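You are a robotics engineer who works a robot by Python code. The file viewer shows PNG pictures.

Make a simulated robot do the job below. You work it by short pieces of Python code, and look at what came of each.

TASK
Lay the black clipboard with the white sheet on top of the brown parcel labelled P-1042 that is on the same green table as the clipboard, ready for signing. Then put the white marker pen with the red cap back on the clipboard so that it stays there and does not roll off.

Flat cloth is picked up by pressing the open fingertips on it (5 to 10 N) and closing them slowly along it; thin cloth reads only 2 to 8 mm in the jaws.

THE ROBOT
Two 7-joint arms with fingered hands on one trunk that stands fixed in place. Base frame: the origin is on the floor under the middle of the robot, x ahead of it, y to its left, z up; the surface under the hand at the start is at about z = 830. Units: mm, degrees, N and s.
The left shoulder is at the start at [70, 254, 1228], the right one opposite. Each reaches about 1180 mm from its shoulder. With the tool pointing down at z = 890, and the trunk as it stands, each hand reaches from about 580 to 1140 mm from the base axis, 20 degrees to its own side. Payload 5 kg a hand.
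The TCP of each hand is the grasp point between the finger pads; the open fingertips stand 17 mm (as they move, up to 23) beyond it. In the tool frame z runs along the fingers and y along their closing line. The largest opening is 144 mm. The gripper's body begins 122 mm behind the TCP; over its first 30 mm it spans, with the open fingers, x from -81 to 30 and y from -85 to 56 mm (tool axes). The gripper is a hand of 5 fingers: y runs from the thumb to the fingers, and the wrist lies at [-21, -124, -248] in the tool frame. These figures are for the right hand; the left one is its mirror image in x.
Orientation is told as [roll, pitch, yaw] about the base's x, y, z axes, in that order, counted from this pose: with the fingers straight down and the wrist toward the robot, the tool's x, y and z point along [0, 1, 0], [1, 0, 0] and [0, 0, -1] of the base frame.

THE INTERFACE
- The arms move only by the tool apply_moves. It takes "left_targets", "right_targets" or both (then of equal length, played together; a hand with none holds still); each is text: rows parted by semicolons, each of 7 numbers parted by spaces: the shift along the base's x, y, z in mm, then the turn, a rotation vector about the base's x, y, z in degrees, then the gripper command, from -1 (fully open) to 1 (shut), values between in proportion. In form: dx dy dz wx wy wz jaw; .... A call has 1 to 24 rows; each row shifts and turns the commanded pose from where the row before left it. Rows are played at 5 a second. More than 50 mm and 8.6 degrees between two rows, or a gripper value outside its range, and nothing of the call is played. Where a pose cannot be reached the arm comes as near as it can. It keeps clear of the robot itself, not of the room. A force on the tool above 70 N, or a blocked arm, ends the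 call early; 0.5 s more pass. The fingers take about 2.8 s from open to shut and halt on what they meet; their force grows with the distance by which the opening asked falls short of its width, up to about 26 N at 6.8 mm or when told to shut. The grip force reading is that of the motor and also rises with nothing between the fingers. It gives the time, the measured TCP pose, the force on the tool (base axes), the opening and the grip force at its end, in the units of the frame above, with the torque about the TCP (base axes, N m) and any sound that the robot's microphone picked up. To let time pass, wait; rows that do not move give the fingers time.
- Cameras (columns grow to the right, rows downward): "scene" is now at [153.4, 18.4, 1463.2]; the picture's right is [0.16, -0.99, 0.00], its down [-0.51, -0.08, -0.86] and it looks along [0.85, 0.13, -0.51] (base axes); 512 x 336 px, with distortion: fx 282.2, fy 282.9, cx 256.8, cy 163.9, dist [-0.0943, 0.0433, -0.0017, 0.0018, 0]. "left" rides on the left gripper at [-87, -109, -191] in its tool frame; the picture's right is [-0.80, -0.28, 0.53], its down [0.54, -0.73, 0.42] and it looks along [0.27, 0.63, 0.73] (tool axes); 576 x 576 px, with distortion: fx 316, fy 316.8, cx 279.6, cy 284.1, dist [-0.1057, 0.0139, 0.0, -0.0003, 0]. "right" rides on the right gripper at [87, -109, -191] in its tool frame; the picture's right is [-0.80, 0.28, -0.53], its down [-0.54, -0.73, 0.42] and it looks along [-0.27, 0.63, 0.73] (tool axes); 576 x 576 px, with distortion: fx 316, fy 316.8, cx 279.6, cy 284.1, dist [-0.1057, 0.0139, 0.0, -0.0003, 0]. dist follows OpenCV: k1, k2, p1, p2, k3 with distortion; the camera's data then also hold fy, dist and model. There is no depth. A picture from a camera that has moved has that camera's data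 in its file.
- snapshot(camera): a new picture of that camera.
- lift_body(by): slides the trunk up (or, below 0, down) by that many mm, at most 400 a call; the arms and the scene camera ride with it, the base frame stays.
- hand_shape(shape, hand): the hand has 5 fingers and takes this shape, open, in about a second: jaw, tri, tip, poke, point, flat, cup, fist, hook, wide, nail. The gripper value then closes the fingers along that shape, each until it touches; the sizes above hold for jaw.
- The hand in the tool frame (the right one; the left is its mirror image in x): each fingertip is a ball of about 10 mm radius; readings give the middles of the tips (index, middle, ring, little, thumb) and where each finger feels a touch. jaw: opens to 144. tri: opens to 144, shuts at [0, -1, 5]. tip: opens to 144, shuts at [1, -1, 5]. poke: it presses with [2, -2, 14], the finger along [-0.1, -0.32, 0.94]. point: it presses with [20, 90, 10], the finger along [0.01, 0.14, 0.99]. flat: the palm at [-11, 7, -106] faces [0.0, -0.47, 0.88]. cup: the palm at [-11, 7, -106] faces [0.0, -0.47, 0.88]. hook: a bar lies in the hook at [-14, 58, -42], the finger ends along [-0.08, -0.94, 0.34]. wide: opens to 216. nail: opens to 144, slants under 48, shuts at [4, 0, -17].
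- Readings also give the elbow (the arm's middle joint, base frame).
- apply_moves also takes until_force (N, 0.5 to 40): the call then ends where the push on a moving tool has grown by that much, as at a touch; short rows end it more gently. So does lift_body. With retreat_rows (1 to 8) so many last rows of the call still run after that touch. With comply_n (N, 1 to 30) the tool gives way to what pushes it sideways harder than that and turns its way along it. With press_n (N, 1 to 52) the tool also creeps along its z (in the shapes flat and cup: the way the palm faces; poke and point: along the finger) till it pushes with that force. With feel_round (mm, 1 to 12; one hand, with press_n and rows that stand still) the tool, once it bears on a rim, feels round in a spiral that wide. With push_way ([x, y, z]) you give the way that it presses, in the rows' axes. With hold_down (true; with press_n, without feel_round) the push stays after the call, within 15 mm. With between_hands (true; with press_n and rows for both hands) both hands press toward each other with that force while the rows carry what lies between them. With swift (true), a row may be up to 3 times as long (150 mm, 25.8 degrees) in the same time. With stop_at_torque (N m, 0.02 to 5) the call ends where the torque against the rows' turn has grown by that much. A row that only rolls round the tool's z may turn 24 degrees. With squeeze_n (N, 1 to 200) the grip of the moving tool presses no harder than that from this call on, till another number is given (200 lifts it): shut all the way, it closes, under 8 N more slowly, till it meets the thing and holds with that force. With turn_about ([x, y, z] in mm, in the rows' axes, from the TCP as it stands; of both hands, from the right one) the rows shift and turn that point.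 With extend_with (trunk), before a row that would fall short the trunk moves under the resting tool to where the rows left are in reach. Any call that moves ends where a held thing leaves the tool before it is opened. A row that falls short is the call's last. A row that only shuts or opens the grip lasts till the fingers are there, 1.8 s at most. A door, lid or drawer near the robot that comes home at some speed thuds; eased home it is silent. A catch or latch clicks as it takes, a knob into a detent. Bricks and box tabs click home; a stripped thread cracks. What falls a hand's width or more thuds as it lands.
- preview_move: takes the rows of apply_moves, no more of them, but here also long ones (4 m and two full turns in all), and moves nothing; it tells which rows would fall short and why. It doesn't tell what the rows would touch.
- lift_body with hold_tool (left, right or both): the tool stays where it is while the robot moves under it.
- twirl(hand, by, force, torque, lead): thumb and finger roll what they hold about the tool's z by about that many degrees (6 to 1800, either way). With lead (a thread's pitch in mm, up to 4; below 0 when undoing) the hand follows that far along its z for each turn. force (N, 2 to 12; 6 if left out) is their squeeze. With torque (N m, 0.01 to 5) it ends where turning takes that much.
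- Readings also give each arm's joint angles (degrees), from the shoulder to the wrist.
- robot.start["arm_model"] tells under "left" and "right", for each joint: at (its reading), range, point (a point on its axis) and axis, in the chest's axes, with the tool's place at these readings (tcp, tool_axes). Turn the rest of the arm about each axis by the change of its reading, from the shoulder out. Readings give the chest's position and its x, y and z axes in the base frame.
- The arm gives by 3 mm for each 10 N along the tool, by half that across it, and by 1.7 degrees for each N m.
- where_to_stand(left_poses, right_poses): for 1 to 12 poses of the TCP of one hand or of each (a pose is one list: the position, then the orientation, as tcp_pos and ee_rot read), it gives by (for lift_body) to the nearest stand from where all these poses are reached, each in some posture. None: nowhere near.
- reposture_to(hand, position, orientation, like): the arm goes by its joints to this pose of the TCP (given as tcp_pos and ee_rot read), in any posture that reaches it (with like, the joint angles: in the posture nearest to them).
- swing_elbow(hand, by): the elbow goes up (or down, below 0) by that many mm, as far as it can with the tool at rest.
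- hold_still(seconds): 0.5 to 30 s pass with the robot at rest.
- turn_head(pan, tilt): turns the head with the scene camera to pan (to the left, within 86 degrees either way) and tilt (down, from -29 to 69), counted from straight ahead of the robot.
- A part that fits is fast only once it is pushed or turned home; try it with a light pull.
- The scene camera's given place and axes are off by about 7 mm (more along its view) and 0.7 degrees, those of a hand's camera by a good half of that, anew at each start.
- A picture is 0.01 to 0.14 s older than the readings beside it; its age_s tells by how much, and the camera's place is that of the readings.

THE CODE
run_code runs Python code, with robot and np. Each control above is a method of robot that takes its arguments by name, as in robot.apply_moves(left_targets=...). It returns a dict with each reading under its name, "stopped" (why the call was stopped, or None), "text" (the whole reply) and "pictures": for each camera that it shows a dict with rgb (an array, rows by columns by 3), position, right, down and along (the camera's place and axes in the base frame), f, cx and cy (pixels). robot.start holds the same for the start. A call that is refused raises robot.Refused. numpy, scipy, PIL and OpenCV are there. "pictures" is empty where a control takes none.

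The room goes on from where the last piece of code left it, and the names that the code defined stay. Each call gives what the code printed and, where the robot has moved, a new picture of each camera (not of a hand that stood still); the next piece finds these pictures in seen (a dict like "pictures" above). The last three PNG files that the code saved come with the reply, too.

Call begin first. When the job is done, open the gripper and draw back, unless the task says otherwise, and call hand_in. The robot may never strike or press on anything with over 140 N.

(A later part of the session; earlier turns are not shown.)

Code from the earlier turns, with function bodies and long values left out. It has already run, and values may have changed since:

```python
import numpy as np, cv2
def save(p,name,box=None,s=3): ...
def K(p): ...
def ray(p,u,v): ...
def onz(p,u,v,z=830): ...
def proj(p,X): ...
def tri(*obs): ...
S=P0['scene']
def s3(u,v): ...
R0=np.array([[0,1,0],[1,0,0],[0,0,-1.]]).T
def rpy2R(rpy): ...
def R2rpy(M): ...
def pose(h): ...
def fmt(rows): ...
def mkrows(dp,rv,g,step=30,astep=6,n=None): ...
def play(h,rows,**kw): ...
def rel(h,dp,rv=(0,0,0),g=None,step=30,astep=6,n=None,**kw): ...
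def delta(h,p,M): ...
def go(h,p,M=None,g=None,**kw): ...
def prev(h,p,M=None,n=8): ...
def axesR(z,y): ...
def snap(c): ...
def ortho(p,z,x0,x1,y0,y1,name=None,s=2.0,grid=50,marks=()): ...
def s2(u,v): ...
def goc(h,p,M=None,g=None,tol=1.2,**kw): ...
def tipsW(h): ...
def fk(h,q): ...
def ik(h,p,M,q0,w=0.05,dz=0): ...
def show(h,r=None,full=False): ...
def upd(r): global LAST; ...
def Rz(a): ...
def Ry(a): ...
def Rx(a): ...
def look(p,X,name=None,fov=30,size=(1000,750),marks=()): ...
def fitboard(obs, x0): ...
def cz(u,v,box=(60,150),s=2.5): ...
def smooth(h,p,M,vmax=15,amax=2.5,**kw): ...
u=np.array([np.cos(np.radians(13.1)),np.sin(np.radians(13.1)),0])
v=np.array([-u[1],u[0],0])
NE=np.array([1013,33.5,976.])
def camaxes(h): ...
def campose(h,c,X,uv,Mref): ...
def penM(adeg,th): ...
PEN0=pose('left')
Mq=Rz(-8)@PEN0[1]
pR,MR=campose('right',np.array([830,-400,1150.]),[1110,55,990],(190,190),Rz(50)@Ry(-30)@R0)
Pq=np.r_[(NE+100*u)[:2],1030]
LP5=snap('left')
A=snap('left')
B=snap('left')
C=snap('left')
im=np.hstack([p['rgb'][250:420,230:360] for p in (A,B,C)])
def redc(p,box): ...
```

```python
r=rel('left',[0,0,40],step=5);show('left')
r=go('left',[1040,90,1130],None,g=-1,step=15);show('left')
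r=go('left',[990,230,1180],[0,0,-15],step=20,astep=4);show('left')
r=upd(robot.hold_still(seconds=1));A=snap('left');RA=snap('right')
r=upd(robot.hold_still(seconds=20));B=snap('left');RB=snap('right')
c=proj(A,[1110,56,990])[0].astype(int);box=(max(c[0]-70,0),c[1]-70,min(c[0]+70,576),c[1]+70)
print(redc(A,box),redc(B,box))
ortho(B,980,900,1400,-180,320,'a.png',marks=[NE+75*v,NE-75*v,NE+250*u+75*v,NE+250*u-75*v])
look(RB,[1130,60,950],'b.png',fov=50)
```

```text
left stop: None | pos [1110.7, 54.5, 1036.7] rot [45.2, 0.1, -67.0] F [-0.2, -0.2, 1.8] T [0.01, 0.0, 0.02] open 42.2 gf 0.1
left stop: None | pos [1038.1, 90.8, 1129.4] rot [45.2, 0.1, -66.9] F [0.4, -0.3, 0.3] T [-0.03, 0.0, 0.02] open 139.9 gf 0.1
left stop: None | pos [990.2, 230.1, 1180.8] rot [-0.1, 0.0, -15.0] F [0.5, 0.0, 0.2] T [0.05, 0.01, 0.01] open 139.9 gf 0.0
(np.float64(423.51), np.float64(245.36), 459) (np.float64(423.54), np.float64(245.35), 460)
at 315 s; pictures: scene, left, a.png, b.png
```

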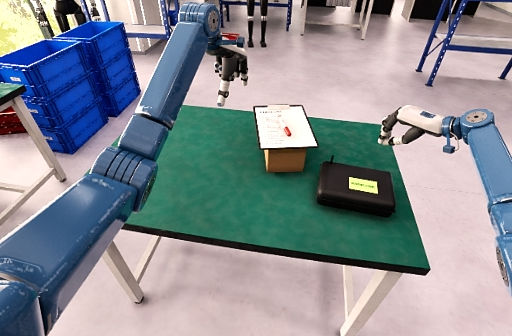

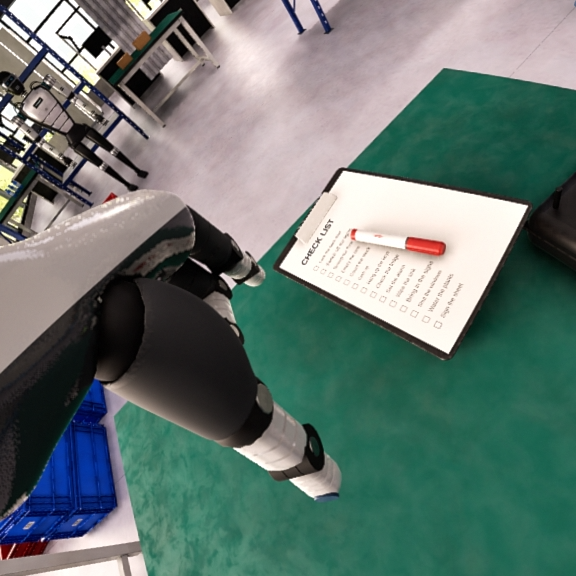

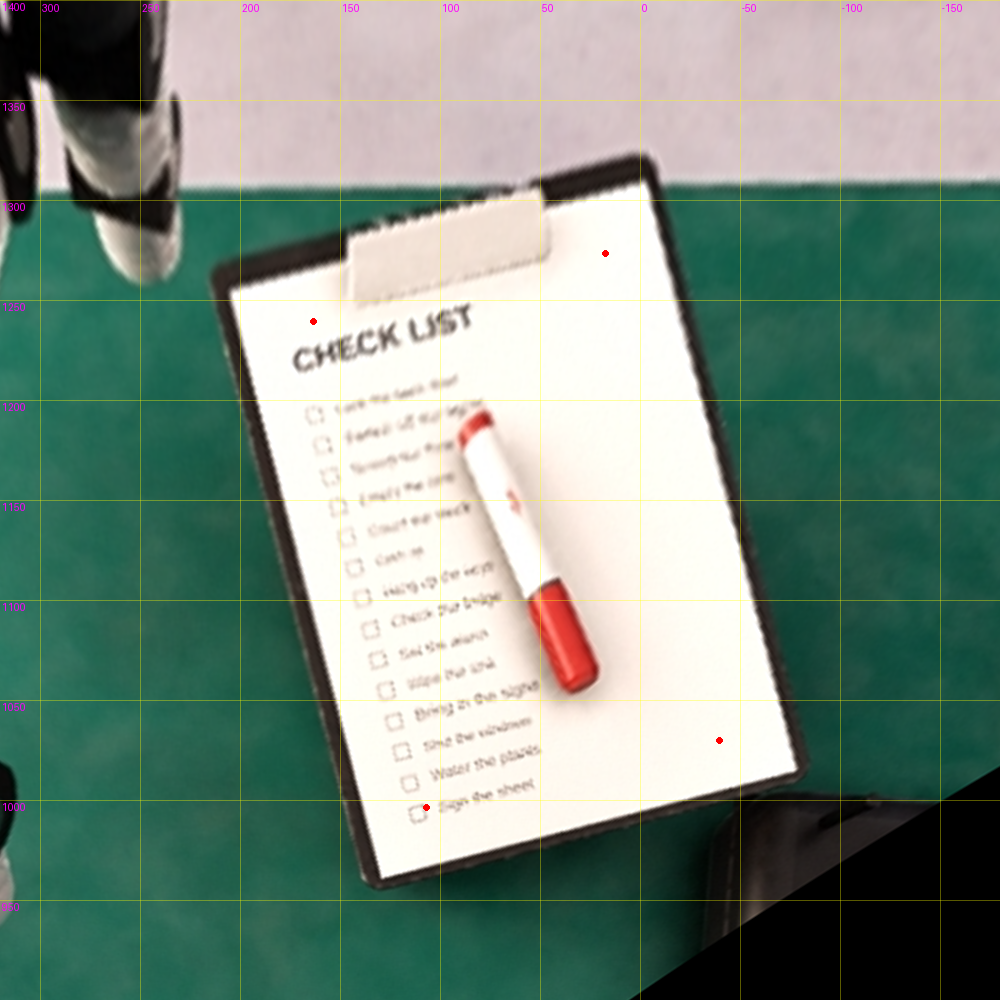

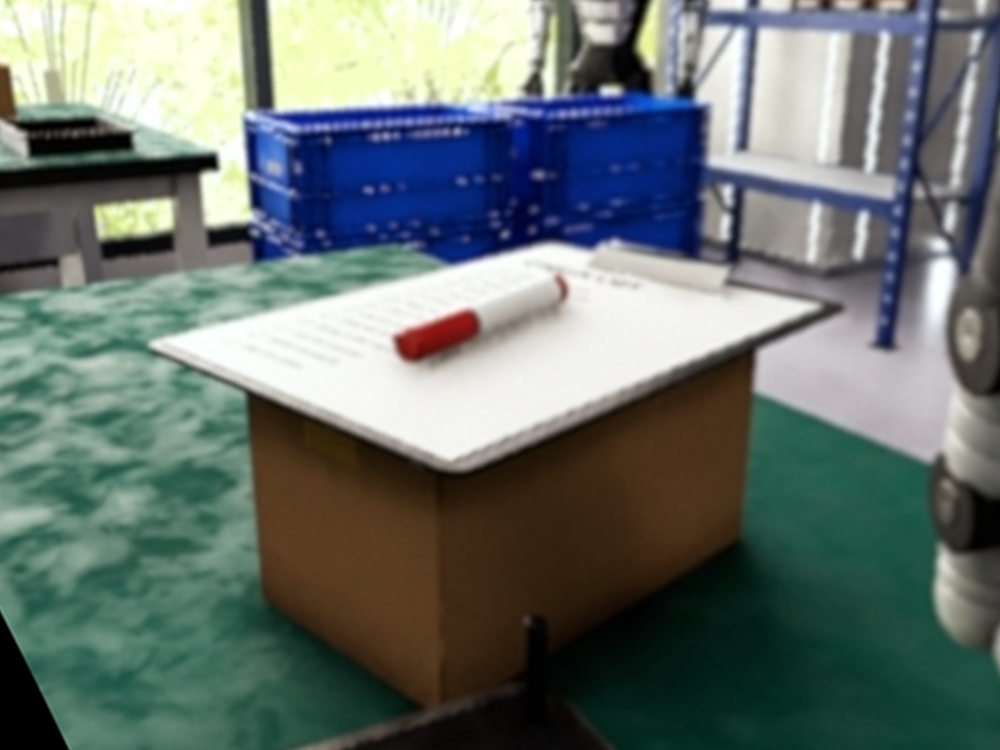

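```python
r=go('left',[700,500,1200],[0,0,0],step=25);show('left')
r=rel('right',[-60,-20,130],step=20)
r=go('right',[760,-380,1220],[0,0,30],g=-1,step=20,astep=4);r=upd(robot.hold_still(seconds=4));show('right')
SF=snap('scene');save(SF,'a.png',(190,70,420,240),5)
print('parcel bottom corners now',onz(SF,266,171,832),onz(SF,303,171,832))
I=np.hstack([np.array(ortho(p,832,750,1200,-420,200,s=1)) for p in (S,SF)]);save(I,'b.png',None,1.2)
```

```text
left stop: None | pos [700.5, 499.4, 1202.5] rot [0.2, 0.1, 0.0] F [0.2, -0.8, -0.4] T [0.01, 0.02, -0.02] open 139.9 gf 0.0
right stop: None | pos [759.0, -382.6, 1220.5] rot [0.1, -0.1, 30.1] F [-1.5, 0.3, -0.6] T [0.03, -0.01, -0.01] open 137.5 gf 0.2
parcel bottom corners now [1008.6  131.   832. ] [1035.   -19.2  832. ]
at 329 s; pictures: scene, right, left, a.png, b.png
```

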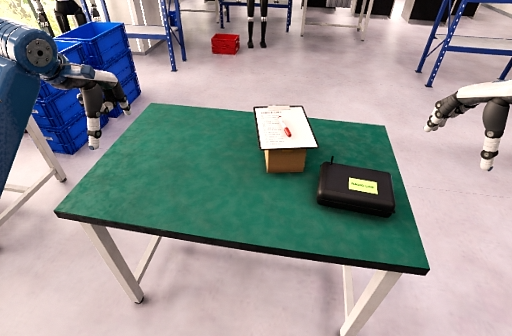

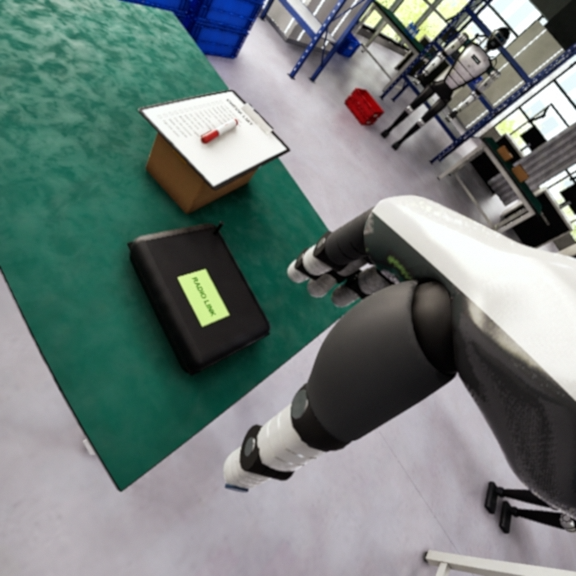

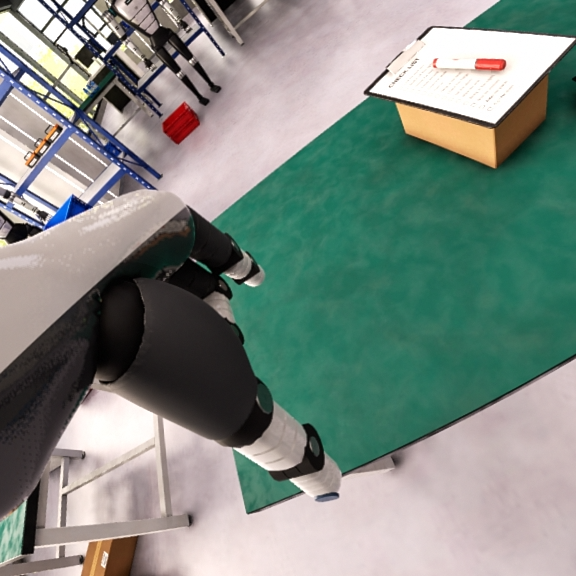

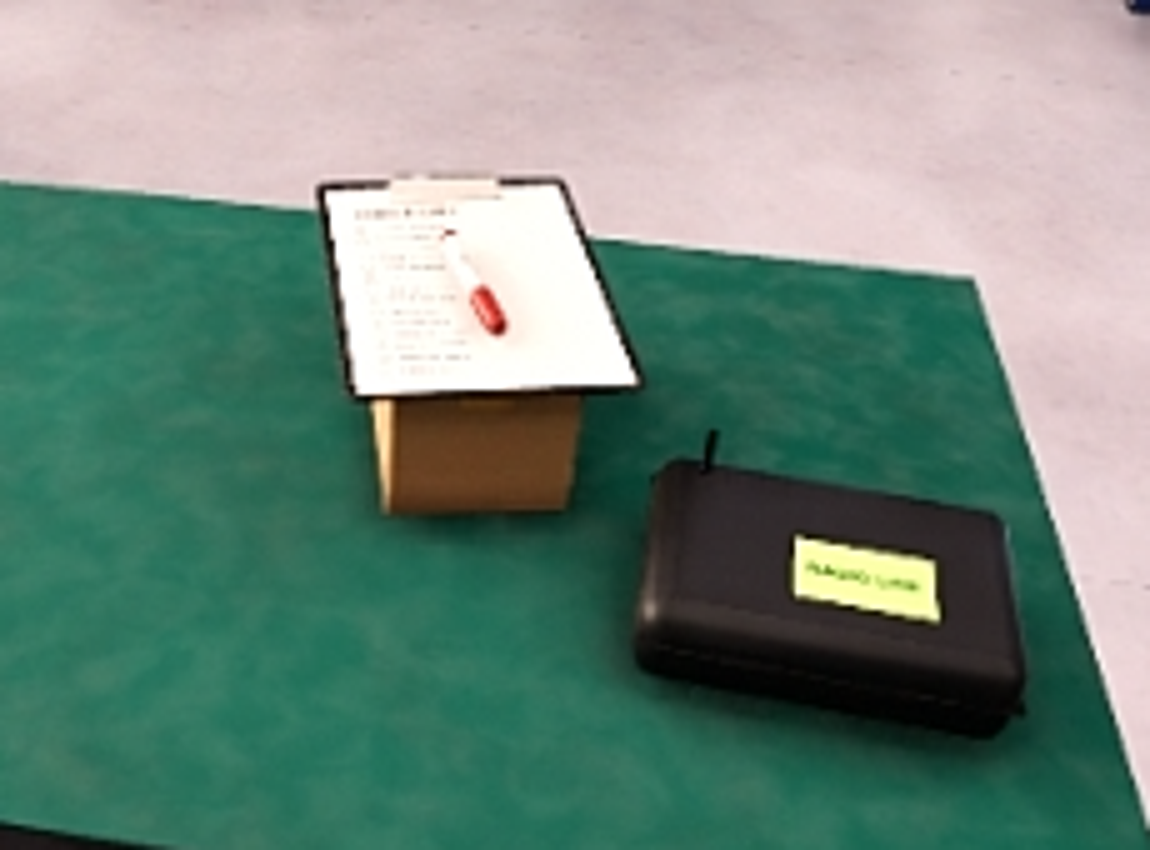

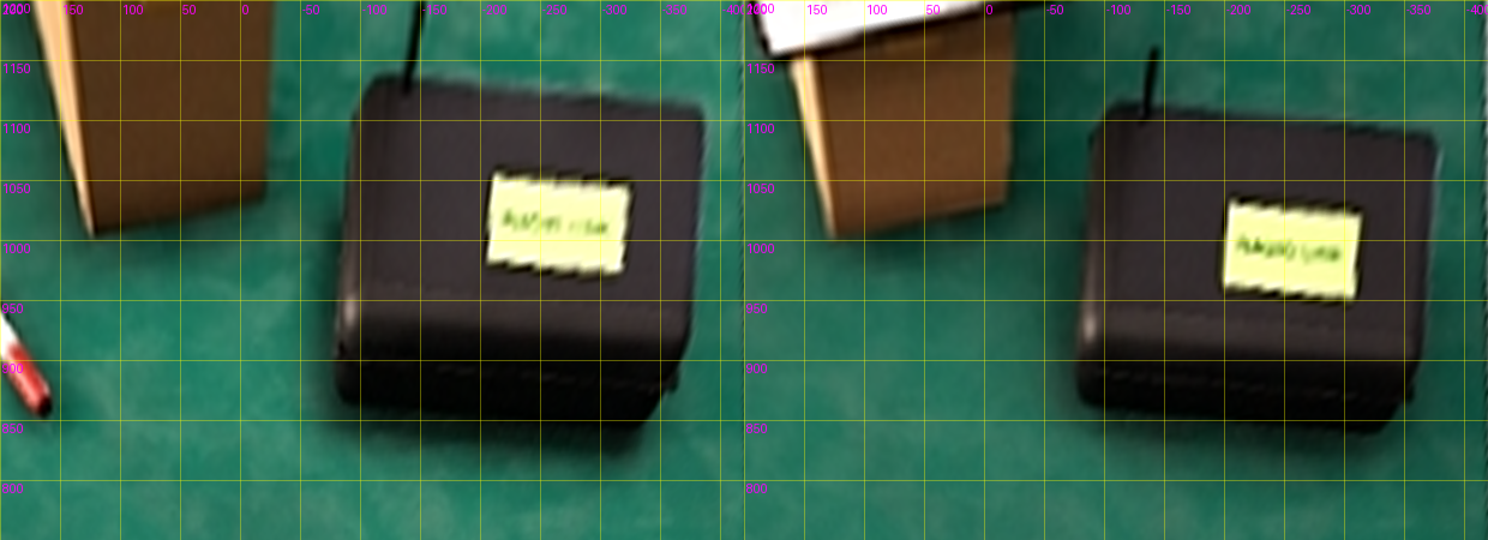

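Request:
hand_in()

```text
Handed in.
```

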